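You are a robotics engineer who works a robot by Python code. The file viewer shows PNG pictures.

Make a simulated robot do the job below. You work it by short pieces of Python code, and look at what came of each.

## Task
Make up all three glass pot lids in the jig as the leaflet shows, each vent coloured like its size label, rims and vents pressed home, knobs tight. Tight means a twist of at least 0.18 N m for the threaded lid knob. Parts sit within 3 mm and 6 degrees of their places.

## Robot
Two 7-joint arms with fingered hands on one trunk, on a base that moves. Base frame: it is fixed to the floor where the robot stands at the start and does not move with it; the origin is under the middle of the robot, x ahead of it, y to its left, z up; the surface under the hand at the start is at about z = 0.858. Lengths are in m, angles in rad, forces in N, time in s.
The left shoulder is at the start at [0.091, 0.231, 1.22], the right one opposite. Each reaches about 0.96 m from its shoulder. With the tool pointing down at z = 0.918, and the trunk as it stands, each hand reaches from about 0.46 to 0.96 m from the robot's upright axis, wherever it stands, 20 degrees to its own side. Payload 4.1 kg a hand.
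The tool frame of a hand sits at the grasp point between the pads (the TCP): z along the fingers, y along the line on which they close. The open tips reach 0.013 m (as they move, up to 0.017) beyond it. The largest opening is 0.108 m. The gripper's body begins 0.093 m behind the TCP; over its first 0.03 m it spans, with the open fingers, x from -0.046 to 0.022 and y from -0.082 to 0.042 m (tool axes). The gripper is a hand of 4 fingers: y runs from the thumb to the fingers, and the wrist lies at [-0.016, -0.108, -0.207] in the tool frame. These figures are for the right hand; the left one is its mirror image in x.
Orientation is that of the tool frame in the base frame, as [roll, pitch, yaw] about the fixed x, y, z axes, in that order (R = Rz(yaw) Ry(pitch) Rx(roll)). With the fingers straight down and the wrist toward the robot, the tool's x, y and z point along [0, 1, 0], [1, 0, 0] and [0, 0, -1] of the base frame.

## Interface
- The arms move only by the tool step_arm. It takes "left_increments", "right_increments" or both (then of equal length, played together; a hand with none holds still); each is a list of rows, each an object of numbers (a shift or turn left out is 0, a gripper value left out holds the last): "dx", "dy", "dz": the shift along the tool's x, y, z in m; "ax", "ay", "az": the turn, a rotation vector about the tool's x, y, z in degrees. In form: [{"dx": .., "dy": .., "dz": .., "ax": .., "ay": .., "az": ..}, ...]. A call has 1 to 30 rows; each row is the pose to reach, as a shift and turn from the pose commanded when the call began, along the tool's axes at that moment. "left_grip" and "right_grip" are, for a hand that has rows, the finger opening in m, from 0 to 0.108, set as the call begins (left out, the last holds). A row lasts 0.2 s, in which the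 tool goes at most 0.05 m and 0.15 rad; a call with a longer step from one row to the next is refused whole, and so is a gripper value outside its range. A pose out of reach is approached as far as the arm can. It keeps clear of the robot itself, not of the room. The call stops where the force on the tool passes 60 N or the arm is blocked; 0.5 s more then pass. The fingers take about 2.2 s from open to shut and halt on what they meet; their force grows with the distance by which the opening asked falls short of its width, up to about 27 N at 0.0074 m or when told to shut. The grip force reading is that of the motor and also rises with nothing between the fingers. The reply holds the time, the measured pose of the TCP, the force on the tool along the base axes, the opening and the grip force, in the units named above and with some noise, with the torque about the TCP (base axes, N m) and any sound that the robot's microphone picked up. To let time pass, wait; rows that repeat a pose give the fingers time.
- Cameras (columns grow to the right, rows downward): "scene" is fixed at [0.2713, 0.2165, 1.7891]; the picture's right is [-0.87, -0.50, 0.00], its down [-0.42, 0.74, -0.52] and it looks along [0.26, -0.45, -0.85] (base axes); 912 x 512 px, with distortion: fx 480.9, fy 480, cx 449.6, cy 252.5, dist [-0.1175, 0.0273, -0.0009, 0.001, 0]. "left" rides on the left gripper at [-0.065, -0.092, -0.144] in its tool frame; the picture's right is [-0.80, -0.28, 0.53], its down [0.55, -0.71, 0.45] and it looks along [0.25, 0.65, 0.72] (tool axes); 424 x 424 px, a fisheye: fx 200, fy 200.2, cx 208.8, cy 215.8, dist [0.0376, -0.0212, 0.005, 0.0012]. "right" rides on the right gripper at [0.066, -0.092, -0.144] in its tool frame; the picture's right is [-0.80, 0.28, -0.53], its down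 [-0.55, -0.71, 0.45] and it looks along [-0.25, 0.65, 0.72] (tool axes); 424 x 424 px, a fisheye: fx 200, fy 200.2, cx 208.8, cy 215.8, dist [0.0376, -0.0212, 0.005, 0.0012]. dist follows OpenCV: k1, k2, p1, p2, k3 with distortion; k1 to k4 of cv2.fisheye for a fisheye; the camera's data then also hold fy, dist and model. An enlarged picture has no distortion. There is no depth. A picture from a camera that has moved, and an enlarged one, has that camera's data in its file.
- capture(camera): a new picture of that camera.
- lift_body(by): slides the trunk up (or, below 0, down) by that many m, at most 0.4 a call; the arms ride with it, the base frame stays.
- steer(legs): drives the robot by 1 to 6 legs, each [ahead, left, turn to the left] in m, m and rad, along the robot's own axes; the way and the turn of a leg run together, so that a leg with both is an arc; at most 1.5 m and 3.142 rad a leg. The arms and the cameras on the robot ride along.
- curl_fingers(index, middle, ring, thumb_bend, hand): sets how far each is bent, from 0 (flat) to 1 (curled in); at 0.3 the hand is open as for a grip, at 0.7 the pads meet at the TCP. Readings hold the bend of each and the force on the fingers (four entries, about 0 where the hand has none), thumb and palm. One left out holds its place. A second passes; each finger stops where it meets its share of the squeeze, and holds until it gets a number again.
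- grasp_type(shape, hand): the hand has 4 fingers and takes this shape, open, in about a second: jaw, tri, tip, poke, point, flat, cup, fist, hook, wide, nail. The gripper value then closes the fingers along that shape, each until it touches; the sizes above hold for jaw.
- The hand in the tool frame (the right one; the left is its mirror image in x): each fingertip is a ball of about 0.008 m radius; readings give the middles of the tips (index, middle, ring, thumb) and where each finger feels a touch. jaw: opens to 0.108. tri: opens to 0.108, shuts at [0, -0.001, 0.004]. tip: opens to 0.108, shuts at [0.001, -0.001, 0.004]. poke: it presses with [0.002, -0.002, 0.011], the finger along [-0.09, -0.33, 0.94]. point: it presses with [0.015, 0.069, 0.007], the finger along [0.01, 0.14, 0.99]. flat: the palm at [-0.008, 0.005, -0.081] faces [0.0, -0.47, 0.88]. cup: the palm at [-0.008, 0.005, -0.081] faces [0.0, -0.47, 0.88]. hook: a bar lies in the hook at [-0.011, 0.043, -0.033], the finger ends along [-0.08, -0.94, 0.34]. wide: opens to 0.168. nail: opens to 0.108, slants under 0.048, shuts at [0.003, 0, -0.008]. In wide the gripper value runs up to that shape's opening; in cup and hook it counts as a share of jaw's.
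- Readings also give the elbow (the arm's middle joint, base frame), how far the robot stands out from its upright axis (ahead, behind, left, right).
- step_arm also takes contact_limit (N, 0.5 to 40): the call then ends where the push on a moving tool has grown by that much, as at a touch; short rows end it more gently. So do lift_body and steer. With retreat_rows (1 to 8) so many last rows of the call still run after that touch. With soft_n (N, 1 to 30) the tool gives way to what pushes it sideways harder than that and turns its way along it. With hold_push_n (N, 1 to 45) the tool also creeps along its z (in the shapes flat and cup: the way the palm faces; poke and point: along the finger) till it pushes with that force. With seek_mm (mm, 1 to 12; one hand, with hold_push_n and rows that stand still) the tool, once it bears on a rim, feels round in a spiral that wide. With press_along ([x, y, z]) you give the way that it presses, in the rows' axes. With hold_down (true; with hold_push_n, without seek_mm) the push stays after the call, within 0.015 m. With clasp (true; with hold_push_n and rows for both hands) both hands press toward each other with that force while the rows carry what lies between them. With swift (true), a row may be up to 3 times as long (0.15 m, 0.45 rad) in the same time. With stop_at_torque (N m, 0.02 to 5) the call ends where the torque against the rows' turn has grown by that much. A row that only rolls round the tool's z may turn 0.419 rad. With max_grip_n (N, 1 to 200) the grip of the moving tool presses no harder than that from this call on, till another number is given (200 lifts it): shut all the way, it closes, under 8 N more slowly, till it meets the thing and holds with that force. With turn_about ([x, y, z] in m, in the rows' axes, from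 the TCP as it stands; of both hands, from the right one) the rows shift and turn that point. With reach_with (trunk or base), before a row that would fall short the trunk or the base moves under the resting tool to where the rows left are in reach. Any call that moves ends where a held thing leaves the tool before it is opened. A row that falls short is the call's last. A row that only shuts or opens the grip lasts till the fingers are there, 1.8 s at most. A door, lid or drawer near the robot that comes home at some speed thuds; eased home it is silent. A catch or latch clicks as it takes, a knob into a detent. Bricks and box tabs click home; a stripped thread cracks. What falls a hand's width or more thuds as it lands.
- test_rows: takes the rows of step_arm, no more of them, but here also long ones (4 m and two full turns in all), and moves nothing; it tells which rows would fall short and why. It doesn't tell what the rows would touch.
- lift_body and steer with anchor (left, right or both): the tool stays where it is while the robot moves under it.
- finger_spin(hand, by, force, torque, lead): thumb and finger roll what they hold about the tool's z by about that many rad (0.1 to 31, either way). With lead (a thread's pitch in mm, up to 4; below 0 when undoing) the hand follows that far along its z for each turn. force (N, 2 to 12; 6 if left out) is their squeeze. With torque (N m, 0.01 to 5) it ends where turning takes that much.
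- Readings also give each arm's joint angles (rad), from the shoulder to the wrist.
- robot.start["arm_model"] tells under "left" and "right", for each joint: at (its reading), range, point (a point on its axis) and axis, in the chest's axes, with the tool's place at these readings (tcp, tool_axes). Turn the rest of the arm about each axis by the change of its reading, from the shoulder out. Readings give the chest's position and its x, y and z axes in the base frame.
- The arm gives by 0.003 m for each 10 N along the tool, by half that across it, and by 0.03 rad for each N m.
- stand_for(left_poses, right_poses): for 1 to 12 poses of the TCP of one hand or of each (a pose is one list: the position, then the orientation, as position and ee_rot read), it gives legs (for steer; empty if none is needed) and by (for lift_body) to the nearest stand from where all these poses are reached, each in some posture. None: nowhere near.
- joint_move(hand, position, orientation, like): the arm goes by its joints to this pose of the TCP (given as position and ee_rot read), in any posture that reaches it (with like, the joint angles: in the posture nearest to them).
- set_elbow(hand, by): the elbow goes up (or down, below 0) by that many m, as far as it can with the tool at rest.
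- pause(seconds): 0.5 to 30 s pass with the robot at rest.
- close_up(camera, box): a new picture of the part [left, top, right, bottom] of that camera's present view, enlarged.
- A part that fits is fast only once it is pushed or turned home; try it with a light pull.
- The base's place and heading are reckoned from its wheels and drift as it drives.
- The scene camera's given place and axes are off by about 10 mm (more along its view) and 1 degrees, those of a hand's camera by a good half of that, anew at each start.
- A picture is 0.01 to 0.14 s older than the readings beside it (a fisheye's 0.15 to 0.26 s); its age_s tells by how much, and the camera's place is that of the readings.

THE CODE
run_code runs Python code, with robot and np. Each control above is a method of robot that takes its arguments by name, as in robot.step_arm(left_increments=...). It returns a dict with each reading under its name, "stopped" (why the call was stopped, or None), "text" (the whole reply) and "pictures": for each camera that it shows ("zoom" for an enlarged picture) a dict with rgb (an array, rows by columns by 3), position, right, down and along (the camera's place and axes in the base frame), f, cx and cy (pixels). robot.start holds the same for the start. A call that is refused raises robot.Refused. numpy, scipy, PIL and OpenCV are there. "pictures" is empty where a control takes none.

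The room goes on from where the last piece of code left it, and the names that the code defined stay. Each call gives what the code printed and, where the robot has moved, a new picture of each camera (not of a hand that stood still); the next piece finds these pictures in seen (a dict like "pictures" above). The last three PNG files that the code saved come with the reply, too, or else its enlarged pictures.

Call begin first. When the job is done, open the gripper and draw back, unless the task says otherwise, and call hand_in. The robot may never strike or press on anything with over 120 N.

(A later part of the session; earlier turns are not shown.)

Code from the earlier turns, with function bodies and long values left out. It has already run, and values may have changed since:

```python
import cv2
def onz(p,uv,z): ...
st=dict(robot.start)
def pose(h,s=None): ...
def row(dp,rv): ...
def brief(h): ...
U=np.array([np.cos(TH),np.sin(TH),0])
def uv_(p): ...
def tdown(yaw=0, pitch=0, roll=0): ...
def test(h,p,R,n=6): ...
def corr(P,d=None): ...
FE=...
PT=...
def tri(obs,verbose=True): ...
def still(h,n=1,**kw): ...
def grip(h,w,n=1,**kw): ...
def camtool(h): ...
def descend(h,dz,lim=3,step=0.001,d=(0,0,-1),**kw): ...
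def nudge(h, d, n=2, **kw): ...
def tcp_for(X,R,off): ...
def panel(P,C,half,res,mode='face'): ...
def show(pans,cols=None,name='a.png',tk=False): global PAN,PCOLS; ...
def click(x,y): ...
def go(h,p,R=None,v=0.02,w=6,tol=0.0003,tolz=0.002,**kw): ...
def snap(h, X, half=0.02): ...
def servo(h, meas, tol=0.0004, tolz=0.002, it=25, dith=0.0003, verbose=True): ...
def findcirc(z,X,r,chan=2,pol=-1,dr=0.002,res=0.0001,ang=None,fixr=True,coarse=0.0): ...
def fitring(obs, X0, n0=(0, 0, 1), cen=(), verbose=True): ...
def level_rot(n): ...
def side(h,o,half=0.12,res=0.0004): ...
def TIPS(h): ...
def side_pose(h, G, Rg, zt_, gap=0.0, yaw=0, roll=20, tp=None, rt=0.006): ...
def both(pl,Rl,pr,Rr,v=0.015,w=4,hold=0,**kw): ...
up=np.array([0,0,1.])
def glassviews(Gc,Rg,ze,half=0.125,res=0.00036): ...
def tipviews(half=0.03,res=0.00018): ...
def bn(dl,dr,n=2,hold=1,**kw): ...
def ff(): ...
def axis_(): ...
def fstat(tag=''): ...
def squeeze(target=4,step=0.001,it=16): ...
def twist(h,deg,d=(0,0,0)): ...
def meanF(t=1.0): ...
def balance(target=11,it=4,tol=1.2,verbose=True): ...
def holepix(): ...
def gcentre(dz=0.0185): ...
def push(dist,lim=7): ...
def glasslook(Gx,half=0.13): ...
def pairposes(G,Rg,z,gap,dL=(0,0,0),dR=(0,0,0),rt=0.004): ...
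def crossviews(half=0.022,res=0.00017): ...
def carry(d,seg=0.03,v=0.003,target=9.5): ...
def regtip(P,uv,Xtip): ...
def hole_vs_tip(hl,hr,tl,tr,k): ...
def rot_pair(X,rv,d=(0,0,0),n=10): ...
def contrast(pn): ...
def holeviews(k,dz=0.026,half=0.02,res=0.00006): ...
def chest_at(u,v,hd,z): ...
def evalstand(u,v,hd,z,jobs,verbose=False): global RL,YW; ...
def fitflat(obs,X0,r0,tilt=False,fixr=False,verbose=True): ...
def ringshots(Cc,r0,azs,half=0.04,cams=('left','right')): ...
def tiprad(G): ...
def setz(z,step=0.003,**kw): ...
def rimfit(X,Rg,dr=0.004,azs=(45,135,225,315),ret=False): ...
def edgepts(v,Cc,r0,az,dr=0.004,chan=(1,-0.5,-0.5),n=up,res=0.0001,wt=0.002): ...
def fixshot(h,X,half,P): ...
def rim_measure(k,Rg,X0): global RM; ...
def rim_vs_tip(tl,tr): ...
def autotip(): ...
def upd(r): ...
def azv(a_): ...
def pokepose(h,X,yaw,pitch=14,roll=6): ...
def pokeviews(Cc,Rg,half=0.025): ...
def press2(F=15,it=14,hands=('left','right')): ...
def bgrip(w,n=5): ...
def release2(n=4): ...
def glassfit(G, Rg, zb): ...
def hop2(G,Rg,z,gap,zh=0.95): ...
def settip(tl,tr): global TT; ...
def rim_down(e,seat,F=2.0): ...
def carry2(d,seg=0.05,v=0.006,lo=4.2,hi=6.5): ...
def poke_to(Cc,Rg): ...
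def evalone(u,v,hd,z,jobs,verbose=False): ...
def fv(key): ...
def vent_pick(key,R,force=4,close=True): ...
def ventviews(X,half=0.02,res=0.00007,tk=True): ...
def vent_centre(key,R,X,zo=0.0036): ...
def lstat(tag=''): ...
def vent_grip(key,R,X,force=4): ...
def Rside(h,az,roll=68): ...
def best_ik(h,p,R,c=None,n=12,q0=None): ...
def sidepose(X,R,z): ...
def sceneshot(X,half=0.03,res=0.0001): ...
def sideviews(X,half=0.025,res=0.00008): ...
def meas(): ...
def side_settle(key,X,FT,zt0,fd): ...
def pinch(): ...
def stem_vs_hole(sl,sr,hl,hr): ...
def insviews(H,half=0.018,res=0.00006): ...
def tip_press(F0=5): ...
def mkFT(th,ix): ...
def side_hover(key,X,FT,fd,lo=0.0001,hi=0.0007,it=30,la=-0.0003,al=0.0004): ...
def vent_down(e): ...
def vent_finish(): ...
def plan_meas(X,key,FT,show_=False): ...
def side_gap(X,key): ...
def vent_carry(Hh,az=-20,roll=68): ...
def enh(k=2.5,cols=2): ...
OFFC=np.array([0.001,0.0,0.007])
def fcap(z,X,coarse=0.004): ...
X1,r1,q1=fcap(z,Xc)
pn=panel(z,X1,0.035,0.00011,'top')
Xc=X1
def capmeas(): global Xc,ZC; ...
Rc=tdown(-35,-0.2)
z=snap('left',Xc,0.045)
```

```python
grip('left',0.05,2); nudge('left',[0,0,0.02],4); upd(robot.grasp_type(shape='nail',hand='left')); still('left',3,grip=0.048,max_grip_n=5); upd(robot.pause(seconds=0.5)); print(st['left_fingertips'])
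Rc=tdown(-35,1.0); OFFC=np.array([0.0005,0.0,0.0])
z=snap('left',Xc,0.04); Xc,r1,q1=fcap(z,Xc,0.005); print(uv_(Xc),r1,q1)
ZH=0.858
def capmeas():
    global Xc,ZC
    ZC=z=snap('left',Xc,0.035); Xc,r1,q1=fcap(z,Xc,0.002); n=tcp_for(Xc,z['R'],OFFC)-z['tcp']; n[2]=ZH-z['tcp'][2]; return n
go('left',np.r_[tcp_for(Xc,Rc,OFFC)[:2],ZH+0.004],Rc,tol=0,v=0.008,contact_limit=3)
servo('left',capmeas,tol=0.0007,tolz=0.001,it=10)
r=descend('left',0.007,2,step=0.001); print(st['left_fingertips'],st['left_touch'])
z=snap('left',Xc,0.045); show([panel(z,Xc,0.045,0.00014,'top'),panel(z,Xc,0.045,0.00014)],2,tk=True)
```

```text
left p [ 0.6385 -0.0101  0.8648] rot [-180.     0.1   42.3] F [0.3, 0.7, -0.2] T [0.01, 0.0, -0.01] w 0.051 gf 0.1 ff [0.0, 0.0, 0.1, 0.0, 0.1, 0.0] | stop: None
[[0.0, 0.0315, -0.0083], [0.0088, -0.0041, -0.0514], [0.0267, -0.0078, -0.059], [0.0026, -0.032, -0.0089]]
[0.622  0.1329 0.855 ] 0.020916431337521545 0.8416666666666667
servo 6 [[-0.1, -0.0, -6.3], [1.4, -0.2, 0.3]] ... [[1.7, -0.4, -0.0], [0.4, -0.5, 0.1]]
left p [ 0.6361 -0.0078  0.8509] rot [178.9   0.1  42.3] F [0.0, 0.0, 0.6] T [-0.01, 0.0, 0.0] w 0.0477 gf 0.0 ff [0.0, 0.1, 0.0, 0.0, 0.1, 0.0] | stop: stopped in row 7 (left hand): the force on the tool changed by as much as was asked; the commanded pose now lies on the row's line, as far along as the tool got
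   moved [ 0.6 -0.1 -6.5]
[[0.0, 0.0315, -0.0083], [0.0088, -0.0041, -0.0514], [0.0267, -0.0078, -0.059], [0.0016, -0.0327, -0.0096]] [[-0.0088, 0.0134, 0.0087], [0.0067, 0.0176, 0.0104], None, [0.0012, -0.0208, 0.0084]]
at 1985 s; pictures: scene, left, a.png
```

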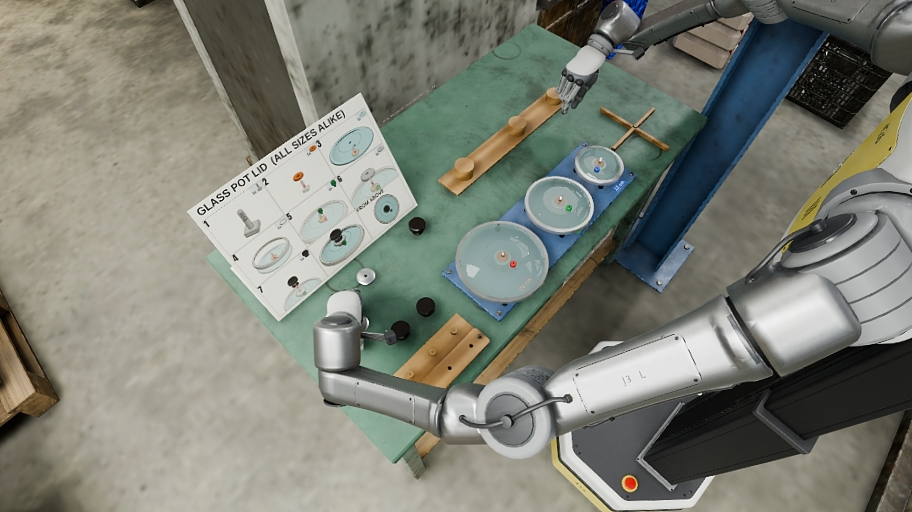

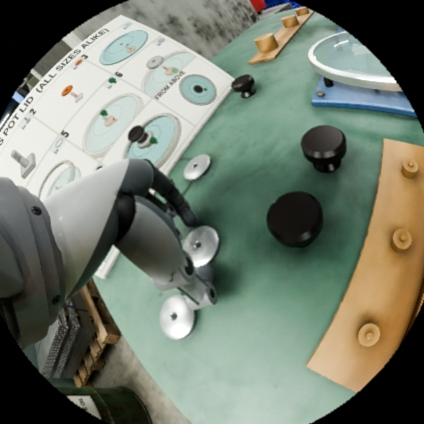

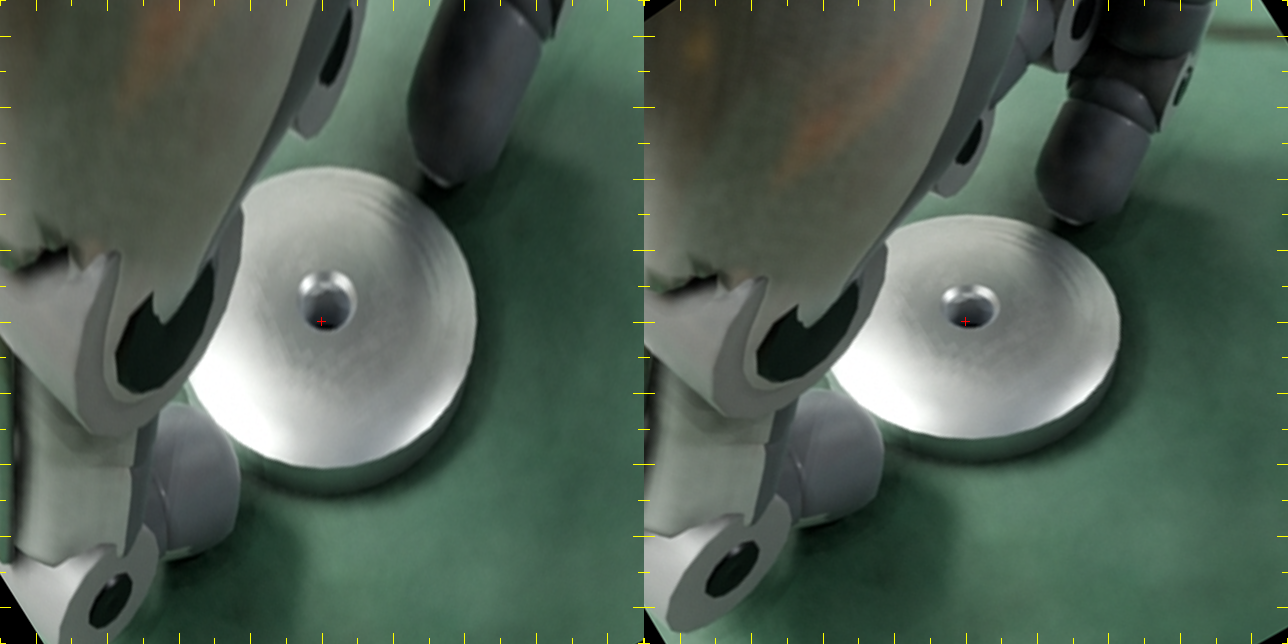

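```python
st['left_touch']=None
still('left',4,hold_push_n=3); brief('left'); print(st['left_fingertips'],st['left_touch'])
still('left',4,grip=0.0,max_grip_n=5,hold_push_n=3); brief('left'); print(st['left_fingertips'],st['left_touch'])
z=snap('left',Xc,0.045); brief('left'); print(st['left_fingertips'],st['left_touch']); show([panel(z,Xc,0.045,0.00014,'top'),panel(z,Xc,0.045,0.00014)],2,tk=True)
```

```text
left p [ 0.6366 -0.0079  0.8515] rot [178.9   0.1  42.3] F [-1.5, 1.2, 3.2] T [0.05, 0.07, -0.01] w 0.0477 gf 0.1 ff [0.1, 0.1, 0.1, 0.0, 3.3, 0.0] | stop: None
[[0.0, 0.0315, -0.0083], [0.0088, -0.0041, -0.0514], [0.0267, -0.0078, -0.059], [0.0016, -0.032, -0.0092]] [None, None, None, [-0.0032, -0.0289, 0.0002]]
left p [ 0.6367 -0.0083  0.8516] rot [178.8   0.1  42.3] F [-0.1, -0.3, 2.9] T [0.01, -0.02, -0.01] w 0.035 gf 5.5 ff [3.9, 0.0, 0.1, 0.0, 4.3, 0.0] | stop: None
[[-0.001, 0.0242, -0.0086], [0.0095, -0.0043, -0.0565], [0.0262, -0.0073, -0.0653], [0.0009, -0.0254, -0.0097]] [[-0.0001, 0.0199, -0.0041], None, None, [-0.0012, -0.0211, -0.0049]]
left p [ 0.6368 -0.0083  0.8517] rot [178.8   0.1  42.3] F [-0.1, 0.0, 4.5] T [-0.01, 0.0, -0.01] w 0.0349 gf 4.4 ff [3.8, 0.1, 0.0, 0.1, 4.4, 0.0] | stop: None
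[[-0.001, 0.0242, -0.0086], [0.0091, -0.0031, -0.0609], [0.027, -0.0061, -0.0687], [0.0009, -0.0254, -0.0097]] [[0.0004, 0.02, -0.0037], None, None, [0.0, -0.0206, -0.0049]]
at 1988 s; pictures: scene, left, a.png
```

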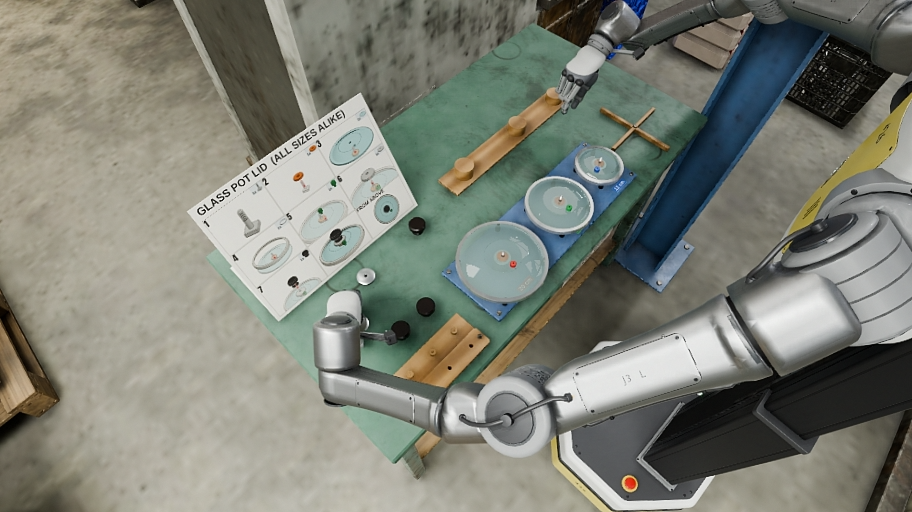

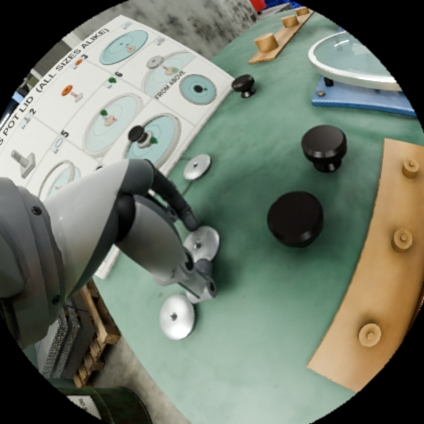

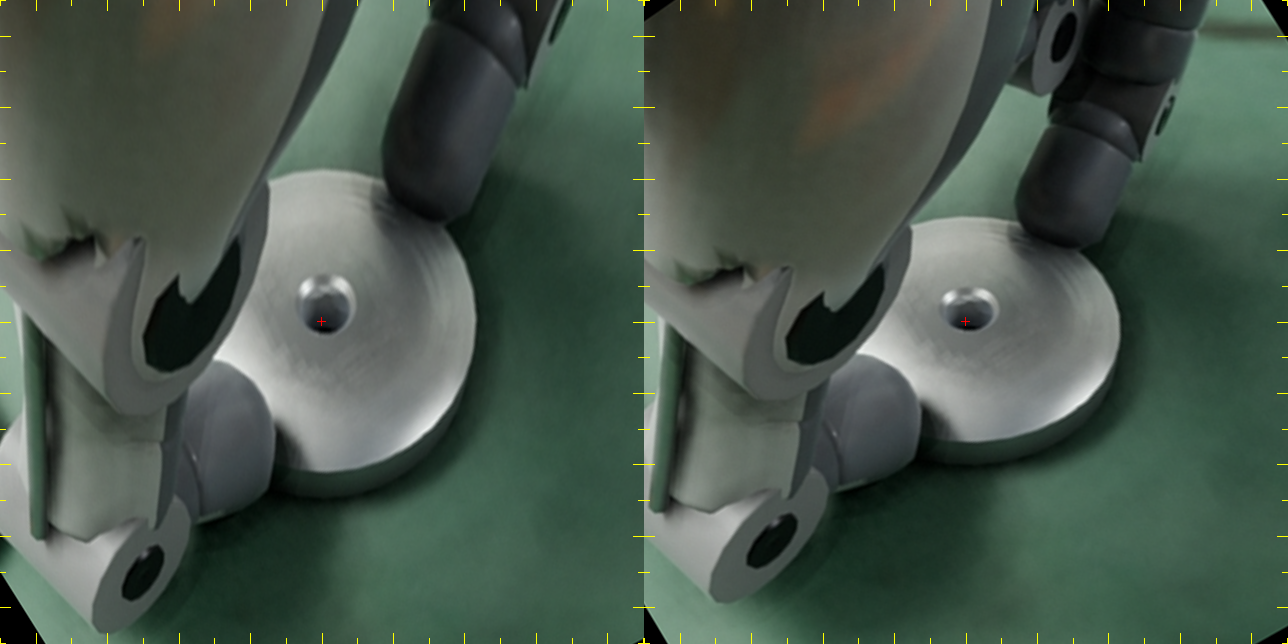

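```python
p0=pose('left')[0]; r=nudge('left',[0,0,0.005],3); print(uv_(pose('left')[0]-p0)*1000); brief('left'); print(st['left_fingertips'],st['left_touch'])
for i in range(2):
    print(meanF(1.0)[0]); print(st['left_gripper_width'],st['left_finger forces'],st['left_touch'])
z=snap('left',Xc,0.045); show([panel(z,Xc,0.045,0.00014,'top'),panel(z,Xc,0.045,0.00014)],2,tk=True)
```

```text
[0.3655 1.1074 4.    ]
left p [ 0.6374 -0.0073  0.8557] rot [178.9   0.1  42.3] F [0.1, -0.1, -0.2] T [0.0, 0.01, -0.01] w 0.0328 gf 3.0 ff [2.5, 0.0, 0.0, 0.0, 2.5, 0.0] | stop: None
[[-0.0014, 0.0235, -0.0075], [0.0091, -0.0031, -0.0609], [0.027, -0.0061, -0.0687], [0.0016, -0.0251, -0.0094]] [[0.0005, 0.0198, -0.0005], None, None, [-0.0002, -0.0208, -0.0009]]
[0.01 0.1  0.03]
0.032 [2.3, 0.1, 0.1, 0.0, 2.1, 0.1] [[0.0016, 0.02, -0.0009], None, None, [-0.0006, -0.021, -0.0003]]
[ 0.    0.   -0.12]
0.0326 [2.5, 0.0, 0.0, 0.0, 2.5, 0.0] [[0.0022, 0.0198, -0.0008], None, None, [-0.0002, -0.0206, -0.0012]]
at 1991 s; pictures: scene, left, a.png
```

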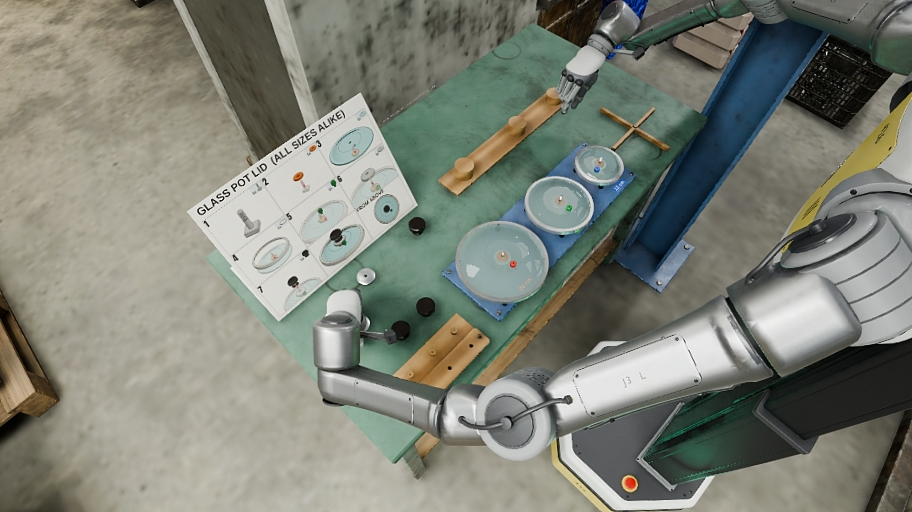

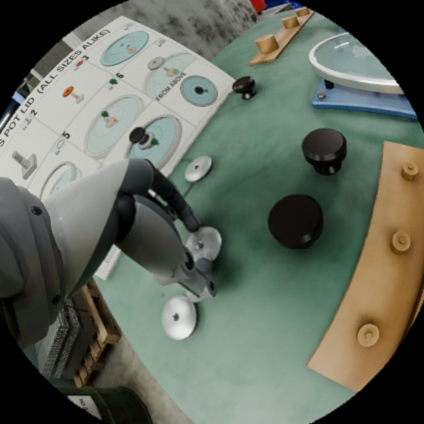

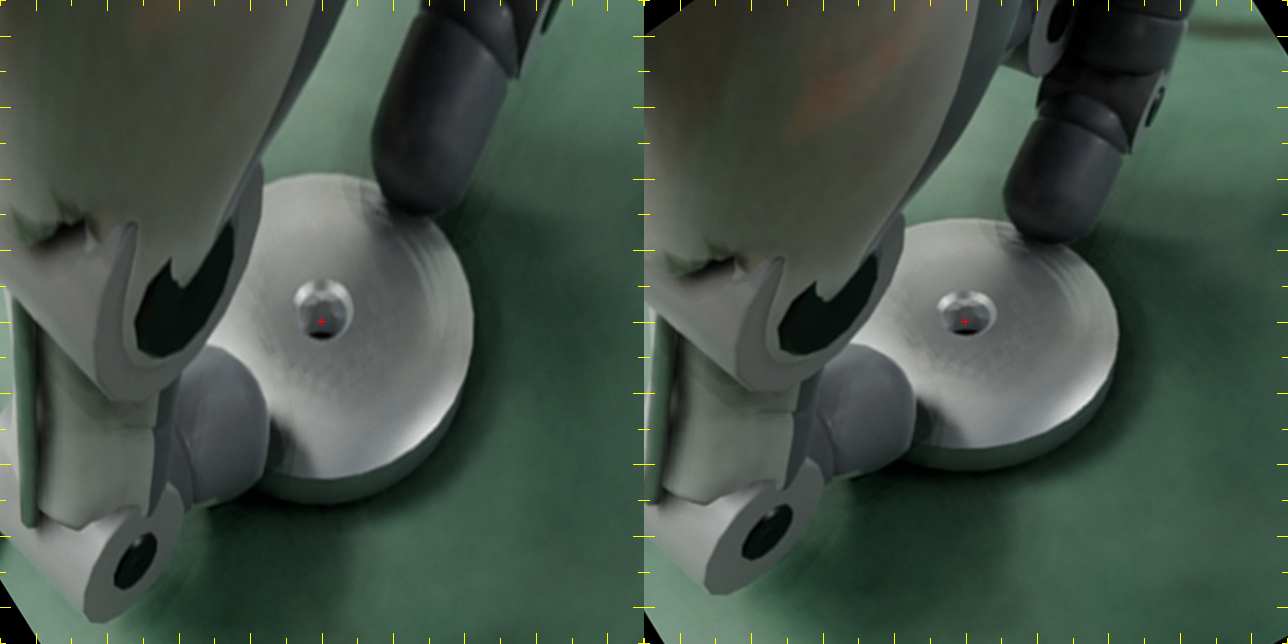

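```python
def capz(z,X):
    # height of the cap from its apparent size
    out=[]
    Y,r_,q_=fcap(z,X,0.006); c=z['position']; s=0.0209/r_; Y2=c+(Y-c)*s
    return Y2,z['R'].T@(Y2-z['tcp']),q_
print([np.round(a,4) for a in capz(z,Xc)])
p0=pose('left')[0]; r=nudge('left',[0,0,0.004],3); print(uv_(pose('left')[0]-p0)*1000); brief('left'); print(st['left_fingertips'],st['left_touch'])
for i in range(2):
    print(meanF(1.0)[0]); print(st['left_gripper_width'],st['left_finger forces'],st['left_touch'])
z=snap('left',Xc,0.045); print([np.round(a,4) for a in capz(z,Xc)]); show([panel(z,Xc,0.045,0.00014,'top'),panel(z,Xc,0.045,0.00014)],2,tk=True)
```

```text
[array([ 0.6334, -0.007 ,  0.8581]), array([-0.002 , -0.0025, -0.0034]), np.float64(0.6667)]
[-0.5317  0.0852  3.6   ]
left p [ 0.6369 -0.0071  0.8592] rot [178.9   0.1  42.3] F [-0.2, 1.3, -0.1] T [0.0, 0.02, 0.0] w 0.0327 gf 3.0 ff [2.2, 0.0, 0.1, 0.0, 2.1, 0.0] | stop: None
[[-0.0014, 0.0235, -0.0075], [0.0088, -0.004, -0.0581], [0.0269, -0.0066, -0.0664], [0.0016, -0.0251, -0.0094]] [[0.001, 0.0202, -0.0009], None, None, [-0.0002, -0.0216, -0.0002]]
[-0.12 -0.25 -0.03]
0.033 [2.4, 0.2, 0.0, 0.1, 2.3, 0.1] [[0.0006, 0.0201, -0.0019], None, None, [-0.0038, -0.0219, -0.0005]]
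[-0.2  -0.04 -0.37]
0.0325 [2.2, 0.0, 0.0, 0.0, 1.9, 0.1] [[0.0005, 0.0193, -0.0014], None, None, [-0.0013, -0.0204, 0.0002]]
[array([ 0.6393, -0.0108,  0.8541]), array([0.0001, 0.0036, 0.0055]), np.float64(0.3833)]
at 1995 s; pictures: scene, left, a.png
```

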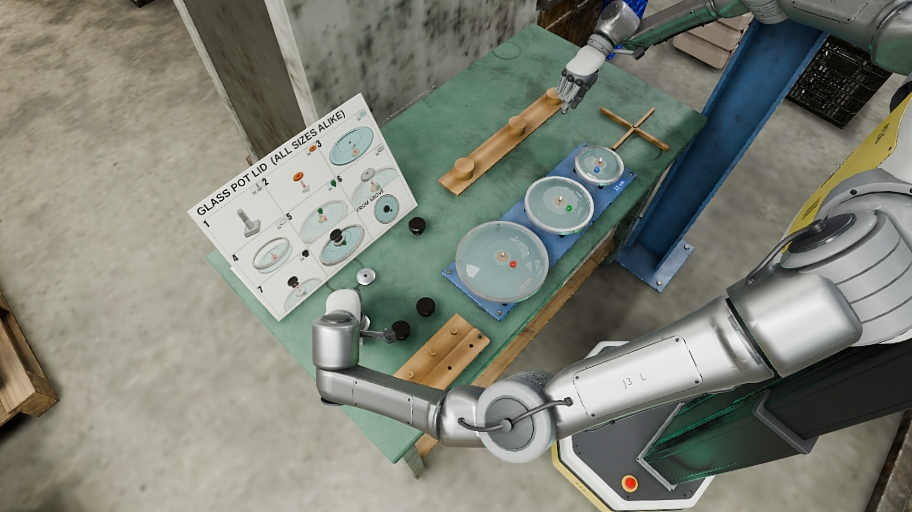

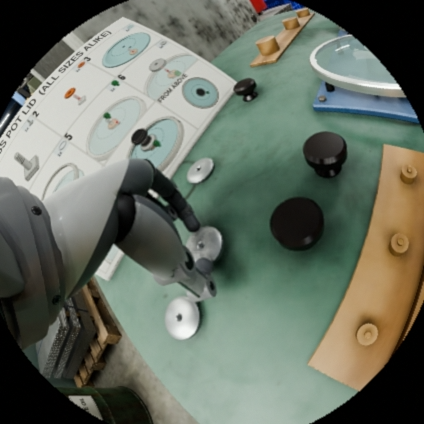

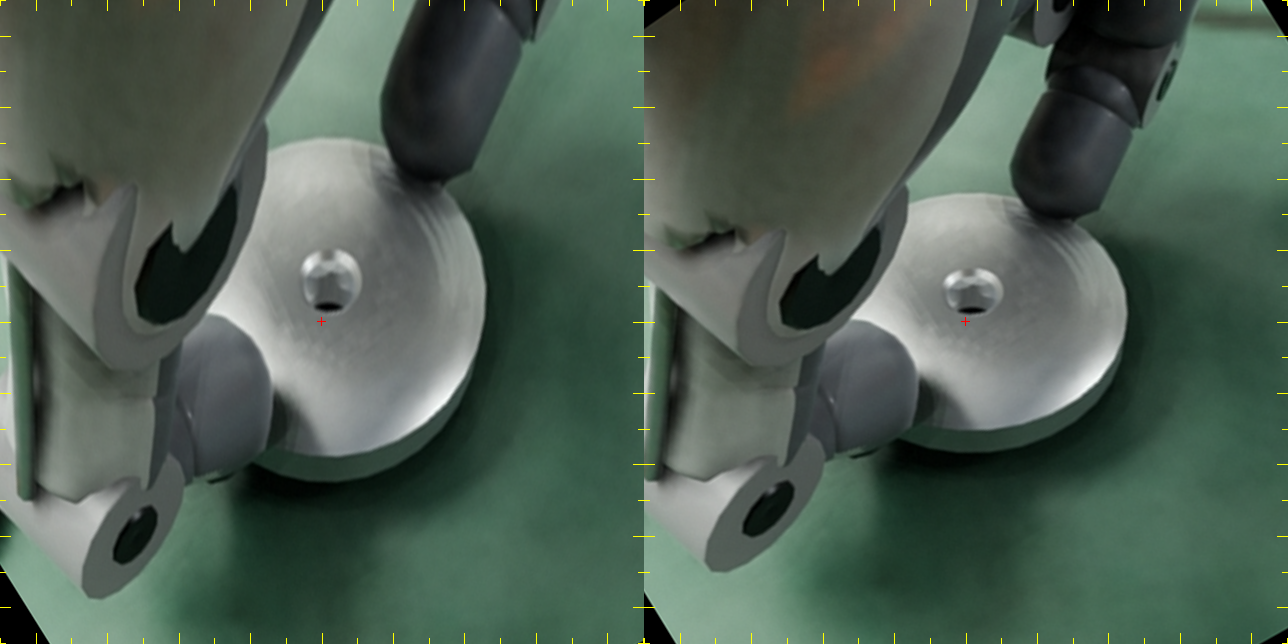

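```python
def toolshot(half=0.03,res=0.0001,off=(0,0,-0.002)):
    p,R=pose('left'); v=snap('left',p+R@np.array(off),half*1.1); X=v['tcp']+v['R']@np.array(off)
    return panel(v,X,half,res,'top')
a=toolshot(); upd(robot.pause(seconds=12)); print(st['left_mean force'],st['left_finger forces'],st['left_touch']); b=toolshot()
def shift(a,b,box=(250,200,360,330)):
    t=a['im'][box[1]:box[3],box[0]:box[2]]; m=cv2.matchTemplate(b['im'],t,cv2.TM_CCOEFF_NORMED); y,x=np.unravel_index(m.argmax(),m.shape); return x-box[0],y-box[1],round(float(m.max()),2)
print(shift(a,b)); show([a,b],2,tk=True); CAPA=a
```

```text
[0.13, 0.0, -0.29] [2.5, 0.0, 0.0, 0.1, 2.5, 0.1] [[0.001, 0.0198, -0.0006], None, None, [-0.0006, -0.0206, -0.0014]]
(np.int64(1), np.int64(3), 0.99)
at 2008 s; pictures: scene, a.png
```

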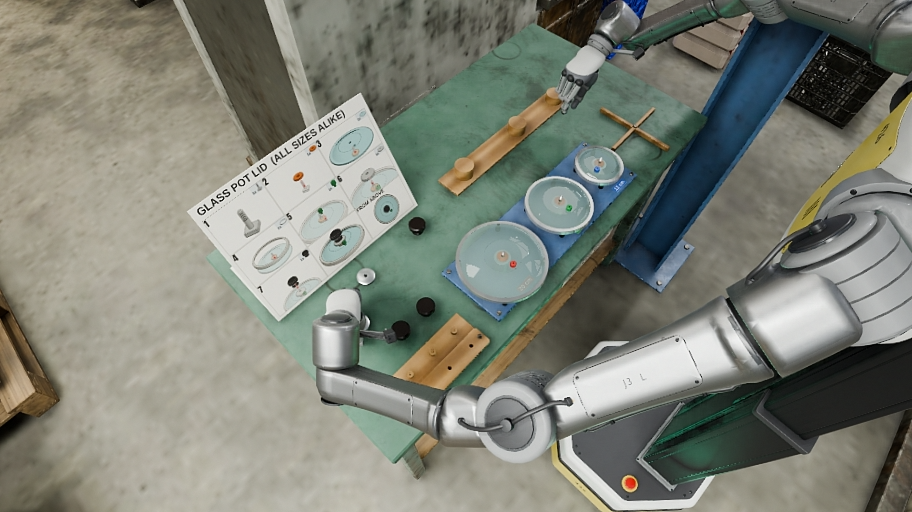

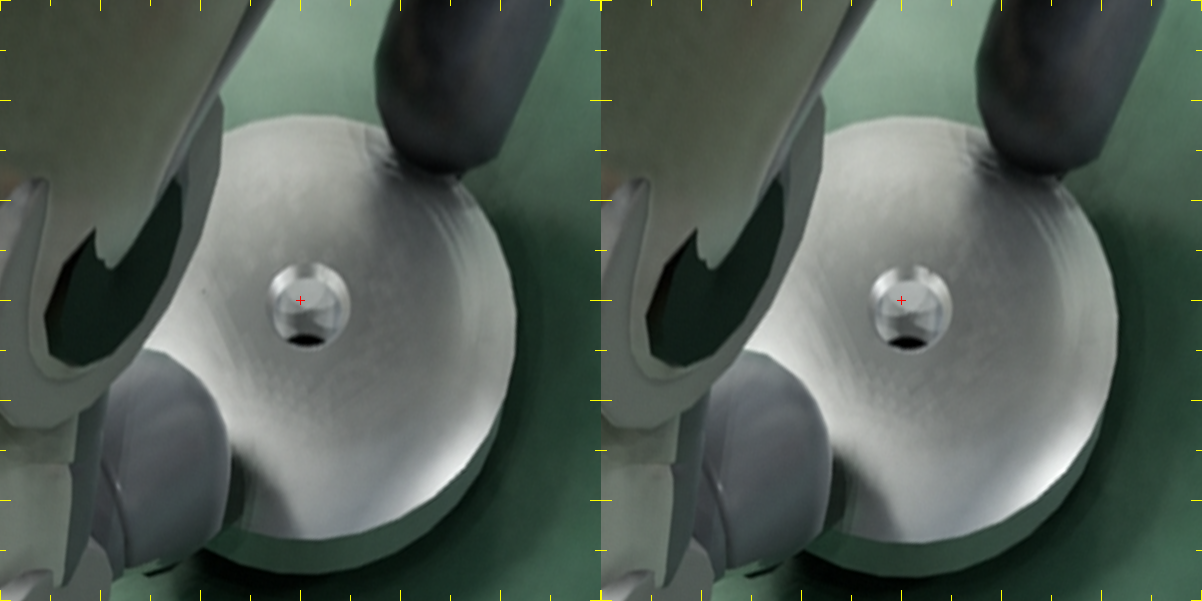

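```python
p0=pose('left')[0]
nudge('left',[0,0,0.002],1)
for d in (0.02,-0.02,0.02,-0.02): nudge('left',d*U,2)
c=toolshot(); print(shift(CAPA,c),shift(CAPA,c,(120,330,240,460)),shift(CAPA,c,(370,90,500,190)),st['left_finger forces'],st['left_touch'])
upd(robot.pause(seconds=25)); d=toolshot(); print(shift(CAPA,d),shift(CAPA,d,(120,330,240,460)),shift(CAPA,d,(370,90,500,190)),st['left_finger forces'],st['left_touch'],st['left_mean force'],pose('left')[0]); show([c,d],2,tk=True)
```

```text
(np.int64(1), np.int64(1), 0.97) (np.int64(0), np.int64(-1), 1.0) (np.int64(-1), np.int64(-2), 0.97) [2.6, 0.0, 0.0, 0.0, 2.4, 0.0] [[0.0009, 0.02, 0.0002], None, None, [-0.0013, -0.0204, -0.0008]]
(np.int64(1), np.int64(2), 0.98) (np.int64(0), np.int64(0), 1.0) (np.int64(0), np.int64(0), 0.98) [2.6, 0.0, 0.0, 0.1, 2.3, 0.0] [[0.0013, 0.0203, -0.0007], None, None, [-0.0011, -0.0208, -0.001]] [-0.21, 0.05, -0.25] [ 0.6373 -0.007   0.8623]
at 2038 s; pictures: scene, left, a.png
```

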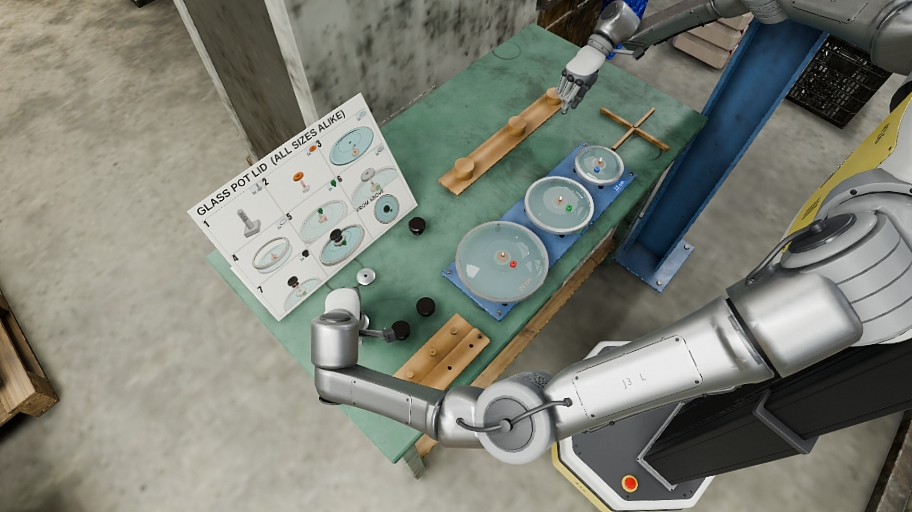

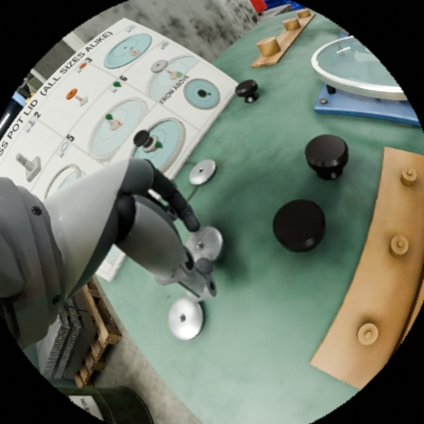

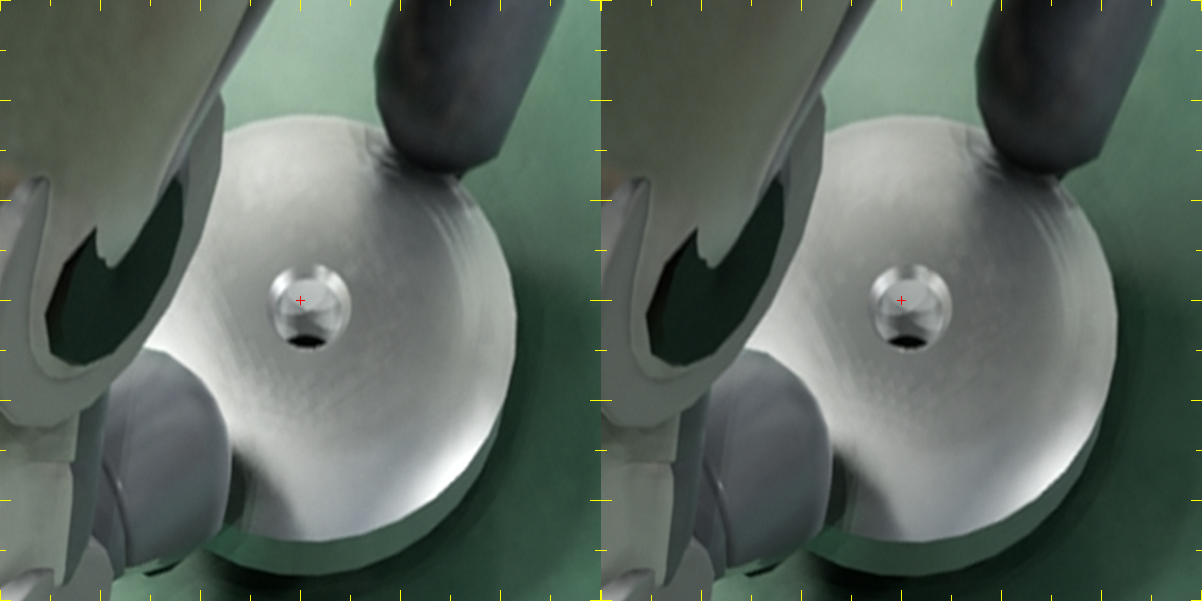

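```python
for k,yaw in (('P20',-60),('P16',-75),('P12',-120),('P12',-135)):
    test('left',FE[k]+[0,0,0.03],tdown(yaw))
print(uv_(pose('right')[0]+pose('right')[1]@camtool('right')[0]),st['right_shape'],st['right_gripper_width'])
```

```text
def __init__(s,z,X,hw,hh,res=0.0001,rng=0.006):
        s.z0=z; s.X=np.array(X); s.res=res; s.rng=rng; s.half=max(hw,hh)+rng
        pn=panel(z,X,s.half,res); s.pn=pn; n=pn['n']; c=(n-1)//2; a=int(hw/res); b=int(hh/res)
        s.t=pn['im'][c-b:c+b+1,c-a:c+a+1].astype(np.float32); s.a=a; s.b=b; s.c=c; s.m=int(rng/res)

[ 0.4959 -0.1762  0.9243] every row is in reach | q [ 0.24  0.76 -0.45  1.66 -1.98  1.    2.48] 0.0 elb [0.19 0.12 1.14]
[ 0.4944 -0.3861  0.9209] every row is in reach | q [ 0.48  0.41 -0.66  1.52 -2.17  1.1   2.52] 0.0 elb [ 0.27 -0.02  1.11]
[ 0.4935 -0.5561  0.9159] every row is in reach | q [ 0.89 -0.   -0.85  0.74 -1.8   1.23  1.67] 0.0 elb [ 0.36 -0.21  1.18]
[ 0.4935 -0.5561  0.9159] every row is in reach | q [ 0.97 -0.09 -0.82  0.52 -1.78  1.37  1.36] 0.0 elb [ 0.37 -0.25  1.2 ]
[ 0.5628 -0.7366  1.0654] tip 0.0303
at 2038 s; pictures: scene
```

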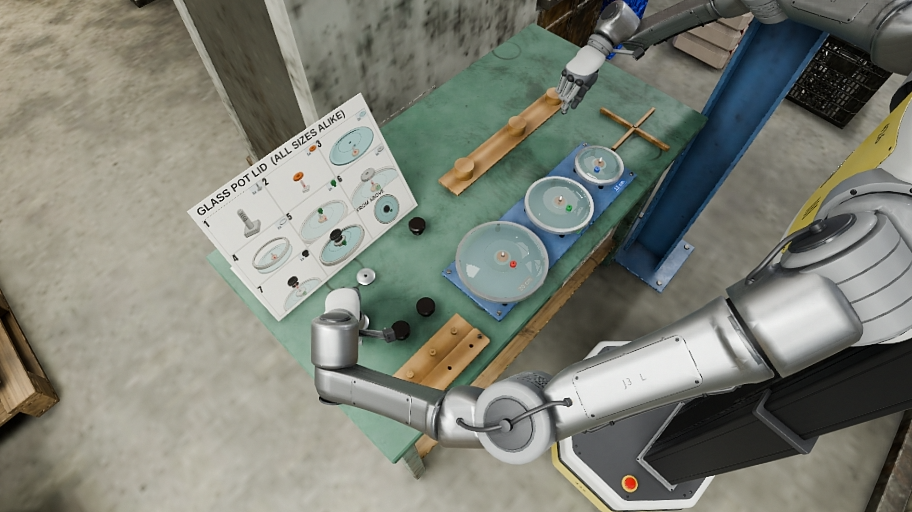

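```python
def cap_carry(k,yaw,side_az):
    global RPRE,XT
    XT=FE[k]+[0,0,0.0245]-0.001*U
    RPRE=snap('right',XT,0.045)
    R=pose('left')[1]
    go('left',np.r_[pose('left')[0][:2],0.935],tol=0,v=0.008)
    assert max(st['left_finger forces'])>1
    R=tdown(yaw,1.0); X=XT+0.031*azv(side_az)
    go('left',np.r_[X[:2],0.937],R,tol=0,v=0.012,w=2.5); lstat(); print(st['left_joint angles'])
    go('left',np.r_[X[:2],XT[2]+0.010],R,tol=0,v=0.006); lstat()
    C=0.5*(X+XT)+0.003*up
    vs=[snap(h,C,0.05) for h in ('left','right')]
    show([panel(vs[0],C,0.045,0.00014),panel(vs[1],C,0.045,0.00014),panel(RPRE,XT-0.008*up,0.045,0.00014)],2,tk=True)
k='P12'; cap_carry(k,-120,13)
```

```text
F [ 0.2 -0.6  0.2] ff [2.4, 2.3] z 0.9365 w 0.0329 touch [0.0011, 0.0192, 0.0001] [0.0001, -0.0211, -0.001]
[0.949, 0.023, -0.869, 0.695, -1.693, 1.239, 1.632]
 F [ 0.  -0.1  0.5] ff [2.2, 2.2] z 0.9192 w 0.0329 touch [0.0008, 0.0189, -0.0007] [-0.0001, -0.0212, -0.001]
at 2058 s; pictures: scene, left, a.png
```

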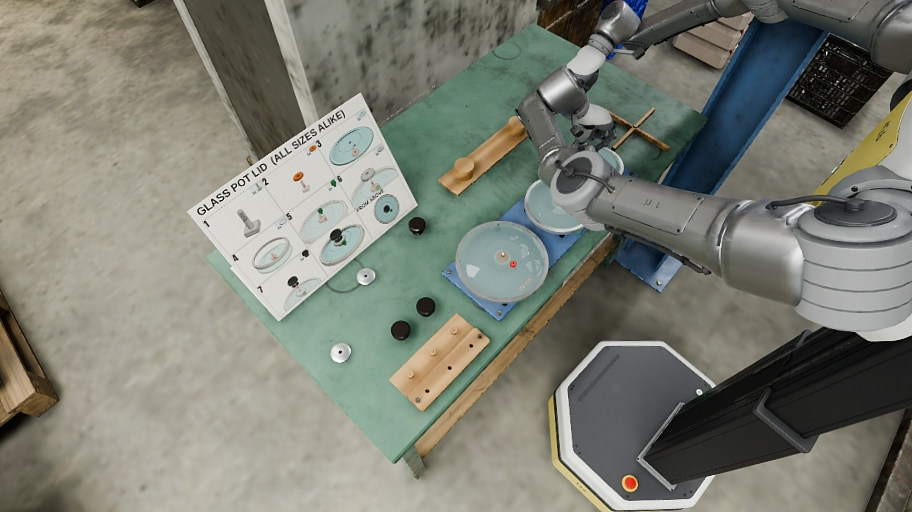

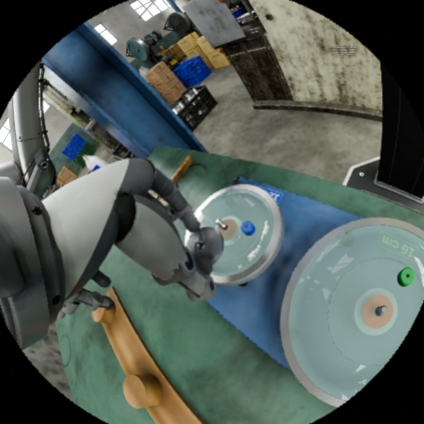

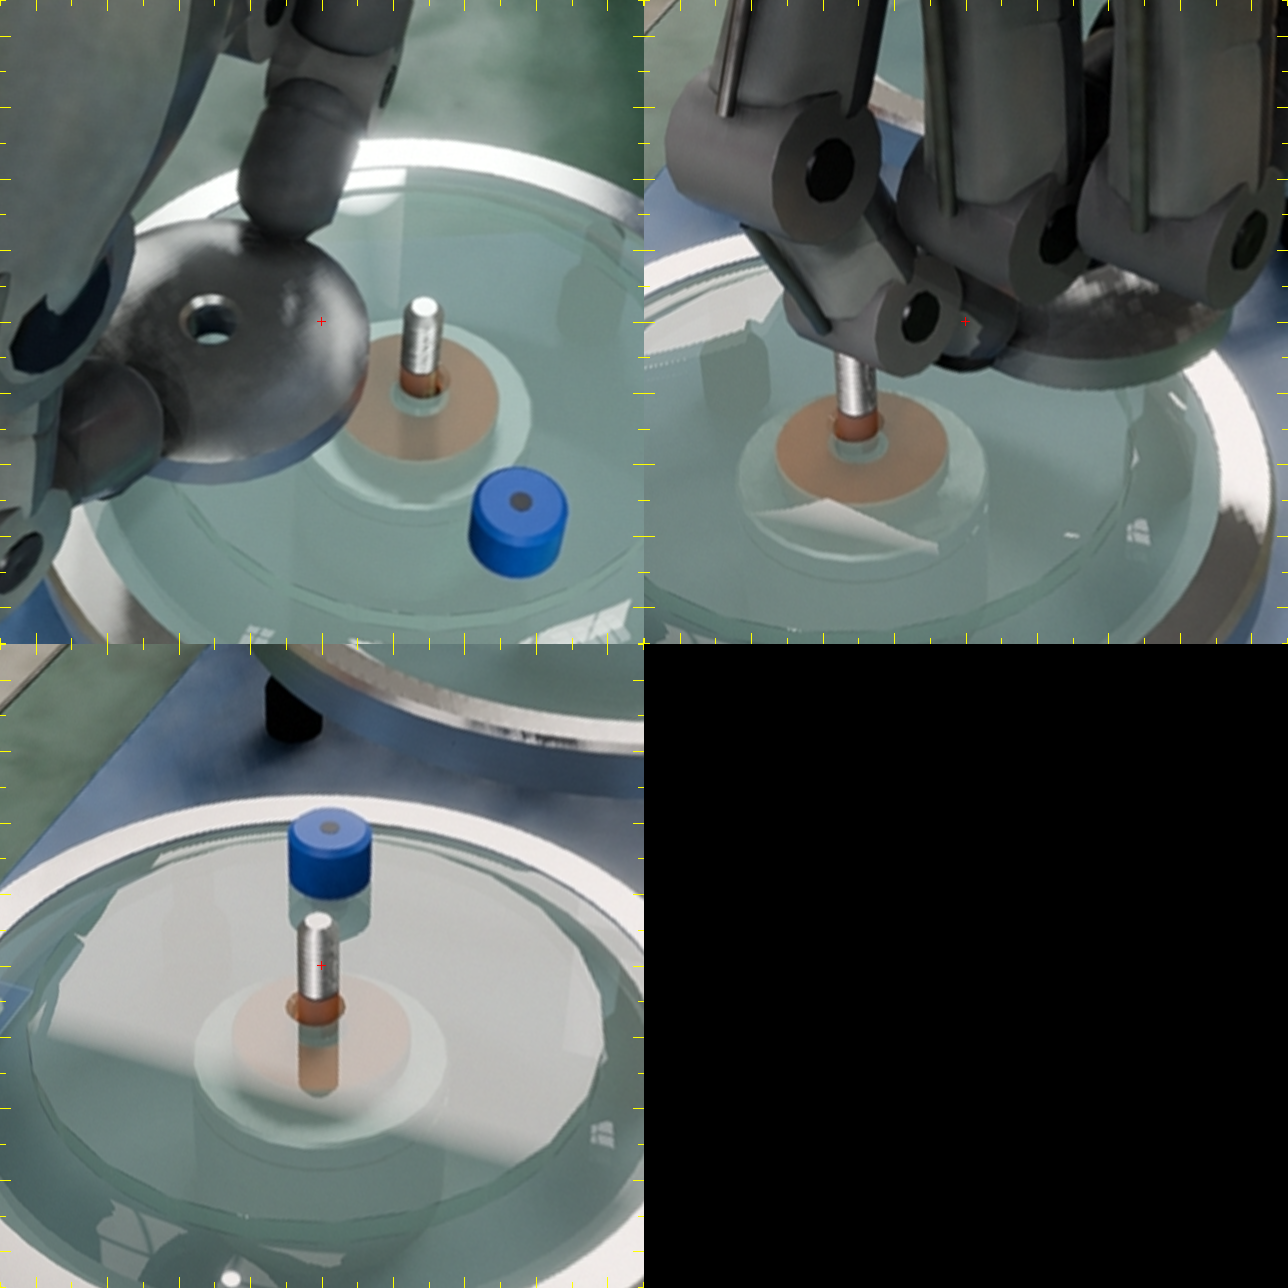

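```python
TT=tri([click(424,305),click(318,919)]); VN=tri([click(521,502),click(330,828)])
Pl,a=click(209,316); p,R=pose('left'); H0=onz(corr(Pl),a,Pl['tcp'][2]+0.0035); print('hole',uv_(H0),'tool',R.T@(H0-Pl['tcp']))
d=TT-H0; nudge('left',np.r_[d[:2],TT[2]+0.009-p[2]],6); lstat()
def capviews(half=0.04,res=0.00012):
    C=TT+0.002*up; vs=[snap(h,C,half*1.1) for h in ('left','right')]
    show([panel(vs[0],C-0.006*up,half,res),panel(vs[1],C,half*0.75,res*0.75)],2,tk=True); return vs
vs=capviews()
```

```text
tri [ 0.4924 -0.5568  0.9111] miss mm [0.15, 0.15]
tri [ 0.4826 -0.5269  0.9038] miss mm [0.12, 0.12]
hole [ 0.523  -0.546   0.9232] tool [-0.0016 -0.001  -0.0035]
 F [-0.4  0.3  0.4] ff [2.3, 2.3] z 0.9197 w 0.0329 touch [0.0011, 0.0199, 0.0003] [-0.0004, -0.0215, -0.0014]
at 2061 s; pictures: scene, left, a.png
```

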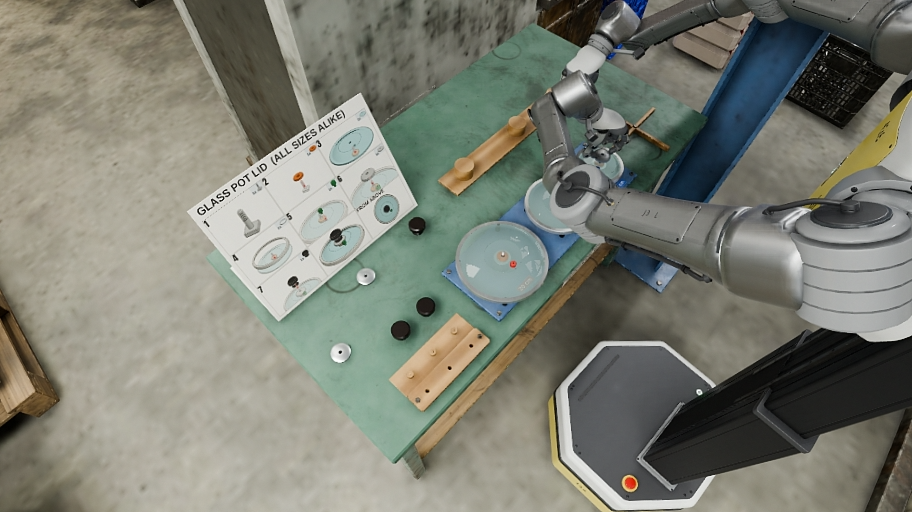

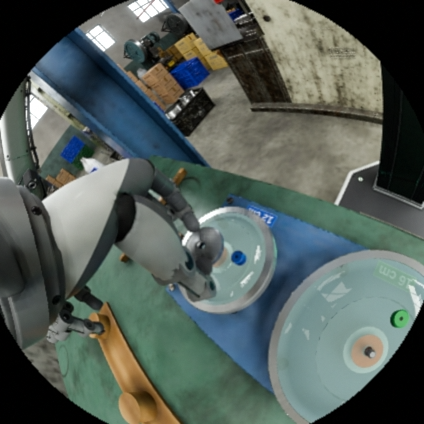

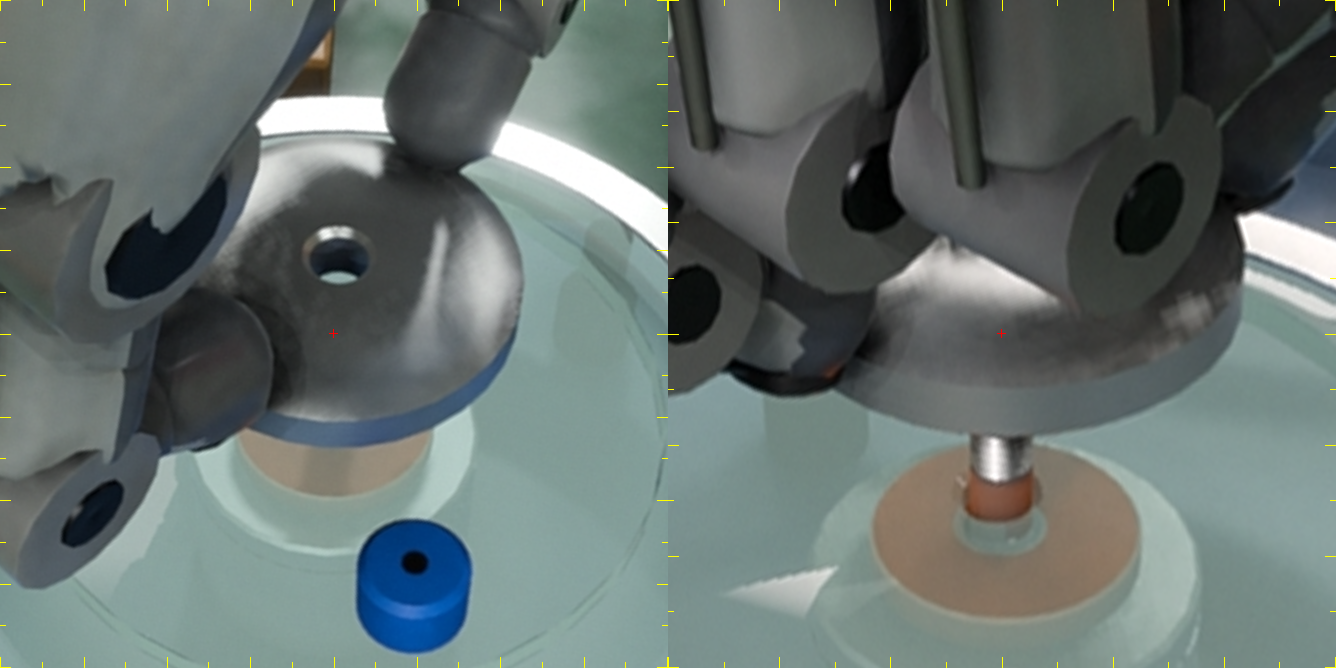

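```python
def capfit(vent,ltop,lbot,lhole,rtop,rbot):
    Pl,a=click(*vent); Ql=regtip(Pl,a,VN); print('reg',(uv_(Ql['position']-Pl['position'])*1000).round(2))
    Pr=click(*rbot[0])[0]; print('right pose change',(uv_(Pr['position']-RPRE['position'])*1000).round(2),np.degrees(np.arccos(min(1,Pr['along']@RPRE['along']))).round(3))
    obs=[((Ql,click(*p)[1]),0.0209,0.0046) for p in ltop]+[((Ql,click(*p)[1]),0.0209,0) for p in lbot]+[((Pr,click(*p)[1]),0.0209,0.0046) for p in rtop]+[((Pr,click(*p)[1]),0.0209,0) for p in rbot]
    X,n=fitring(obs,TT+0.004*up,cen=[((Ql,click(*lhole)[1]),0.0073)])
    print('cap bottom centre - tip',(uv_(X-TT)*1000).round(2),'tool',Pl['R'].T@(X-Ql['position']+Pl['position']-Pl['tcp'])); return X-TT,n
e,n=capfit((414,563),[(335,138),(270,150),(490,198),(523,275),(500,353),(440,400),(360,420),(290,415)],[(500,376),(440,425),(360,446),(280,439)],(339,254),[(1000,386),(1100,374),(1180,342),(1245,262)],[(850,395),(920,423),(1000,434),(1080,426),(1160,398),(1215,362)])
```

```text
reg [0.19 0.22 0.  ]
right pose change [ 0.5  -2.51 -0.91] 0.056
centre [ 0.492  -0.5542  0.9166] normal [-0.0116  0.0113  0.9999] tilt 0.9 res [ 0.15 -0.26  0.14 -0.15  0.07  0.03 -0.12 -0.16  0.23  0.15  0.02  0.02 -0.32 -0.37 -0.18  0.27 -0.12  0.13  0.33  0.21  0.08  0.43 -0.01  0.08]
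cap bottom centre - tip [-0.45  2.55  5.54] tool [-0.0024 -0.002   0.0028]
at 2061 s; pictures: none, as the robot has not moved
```

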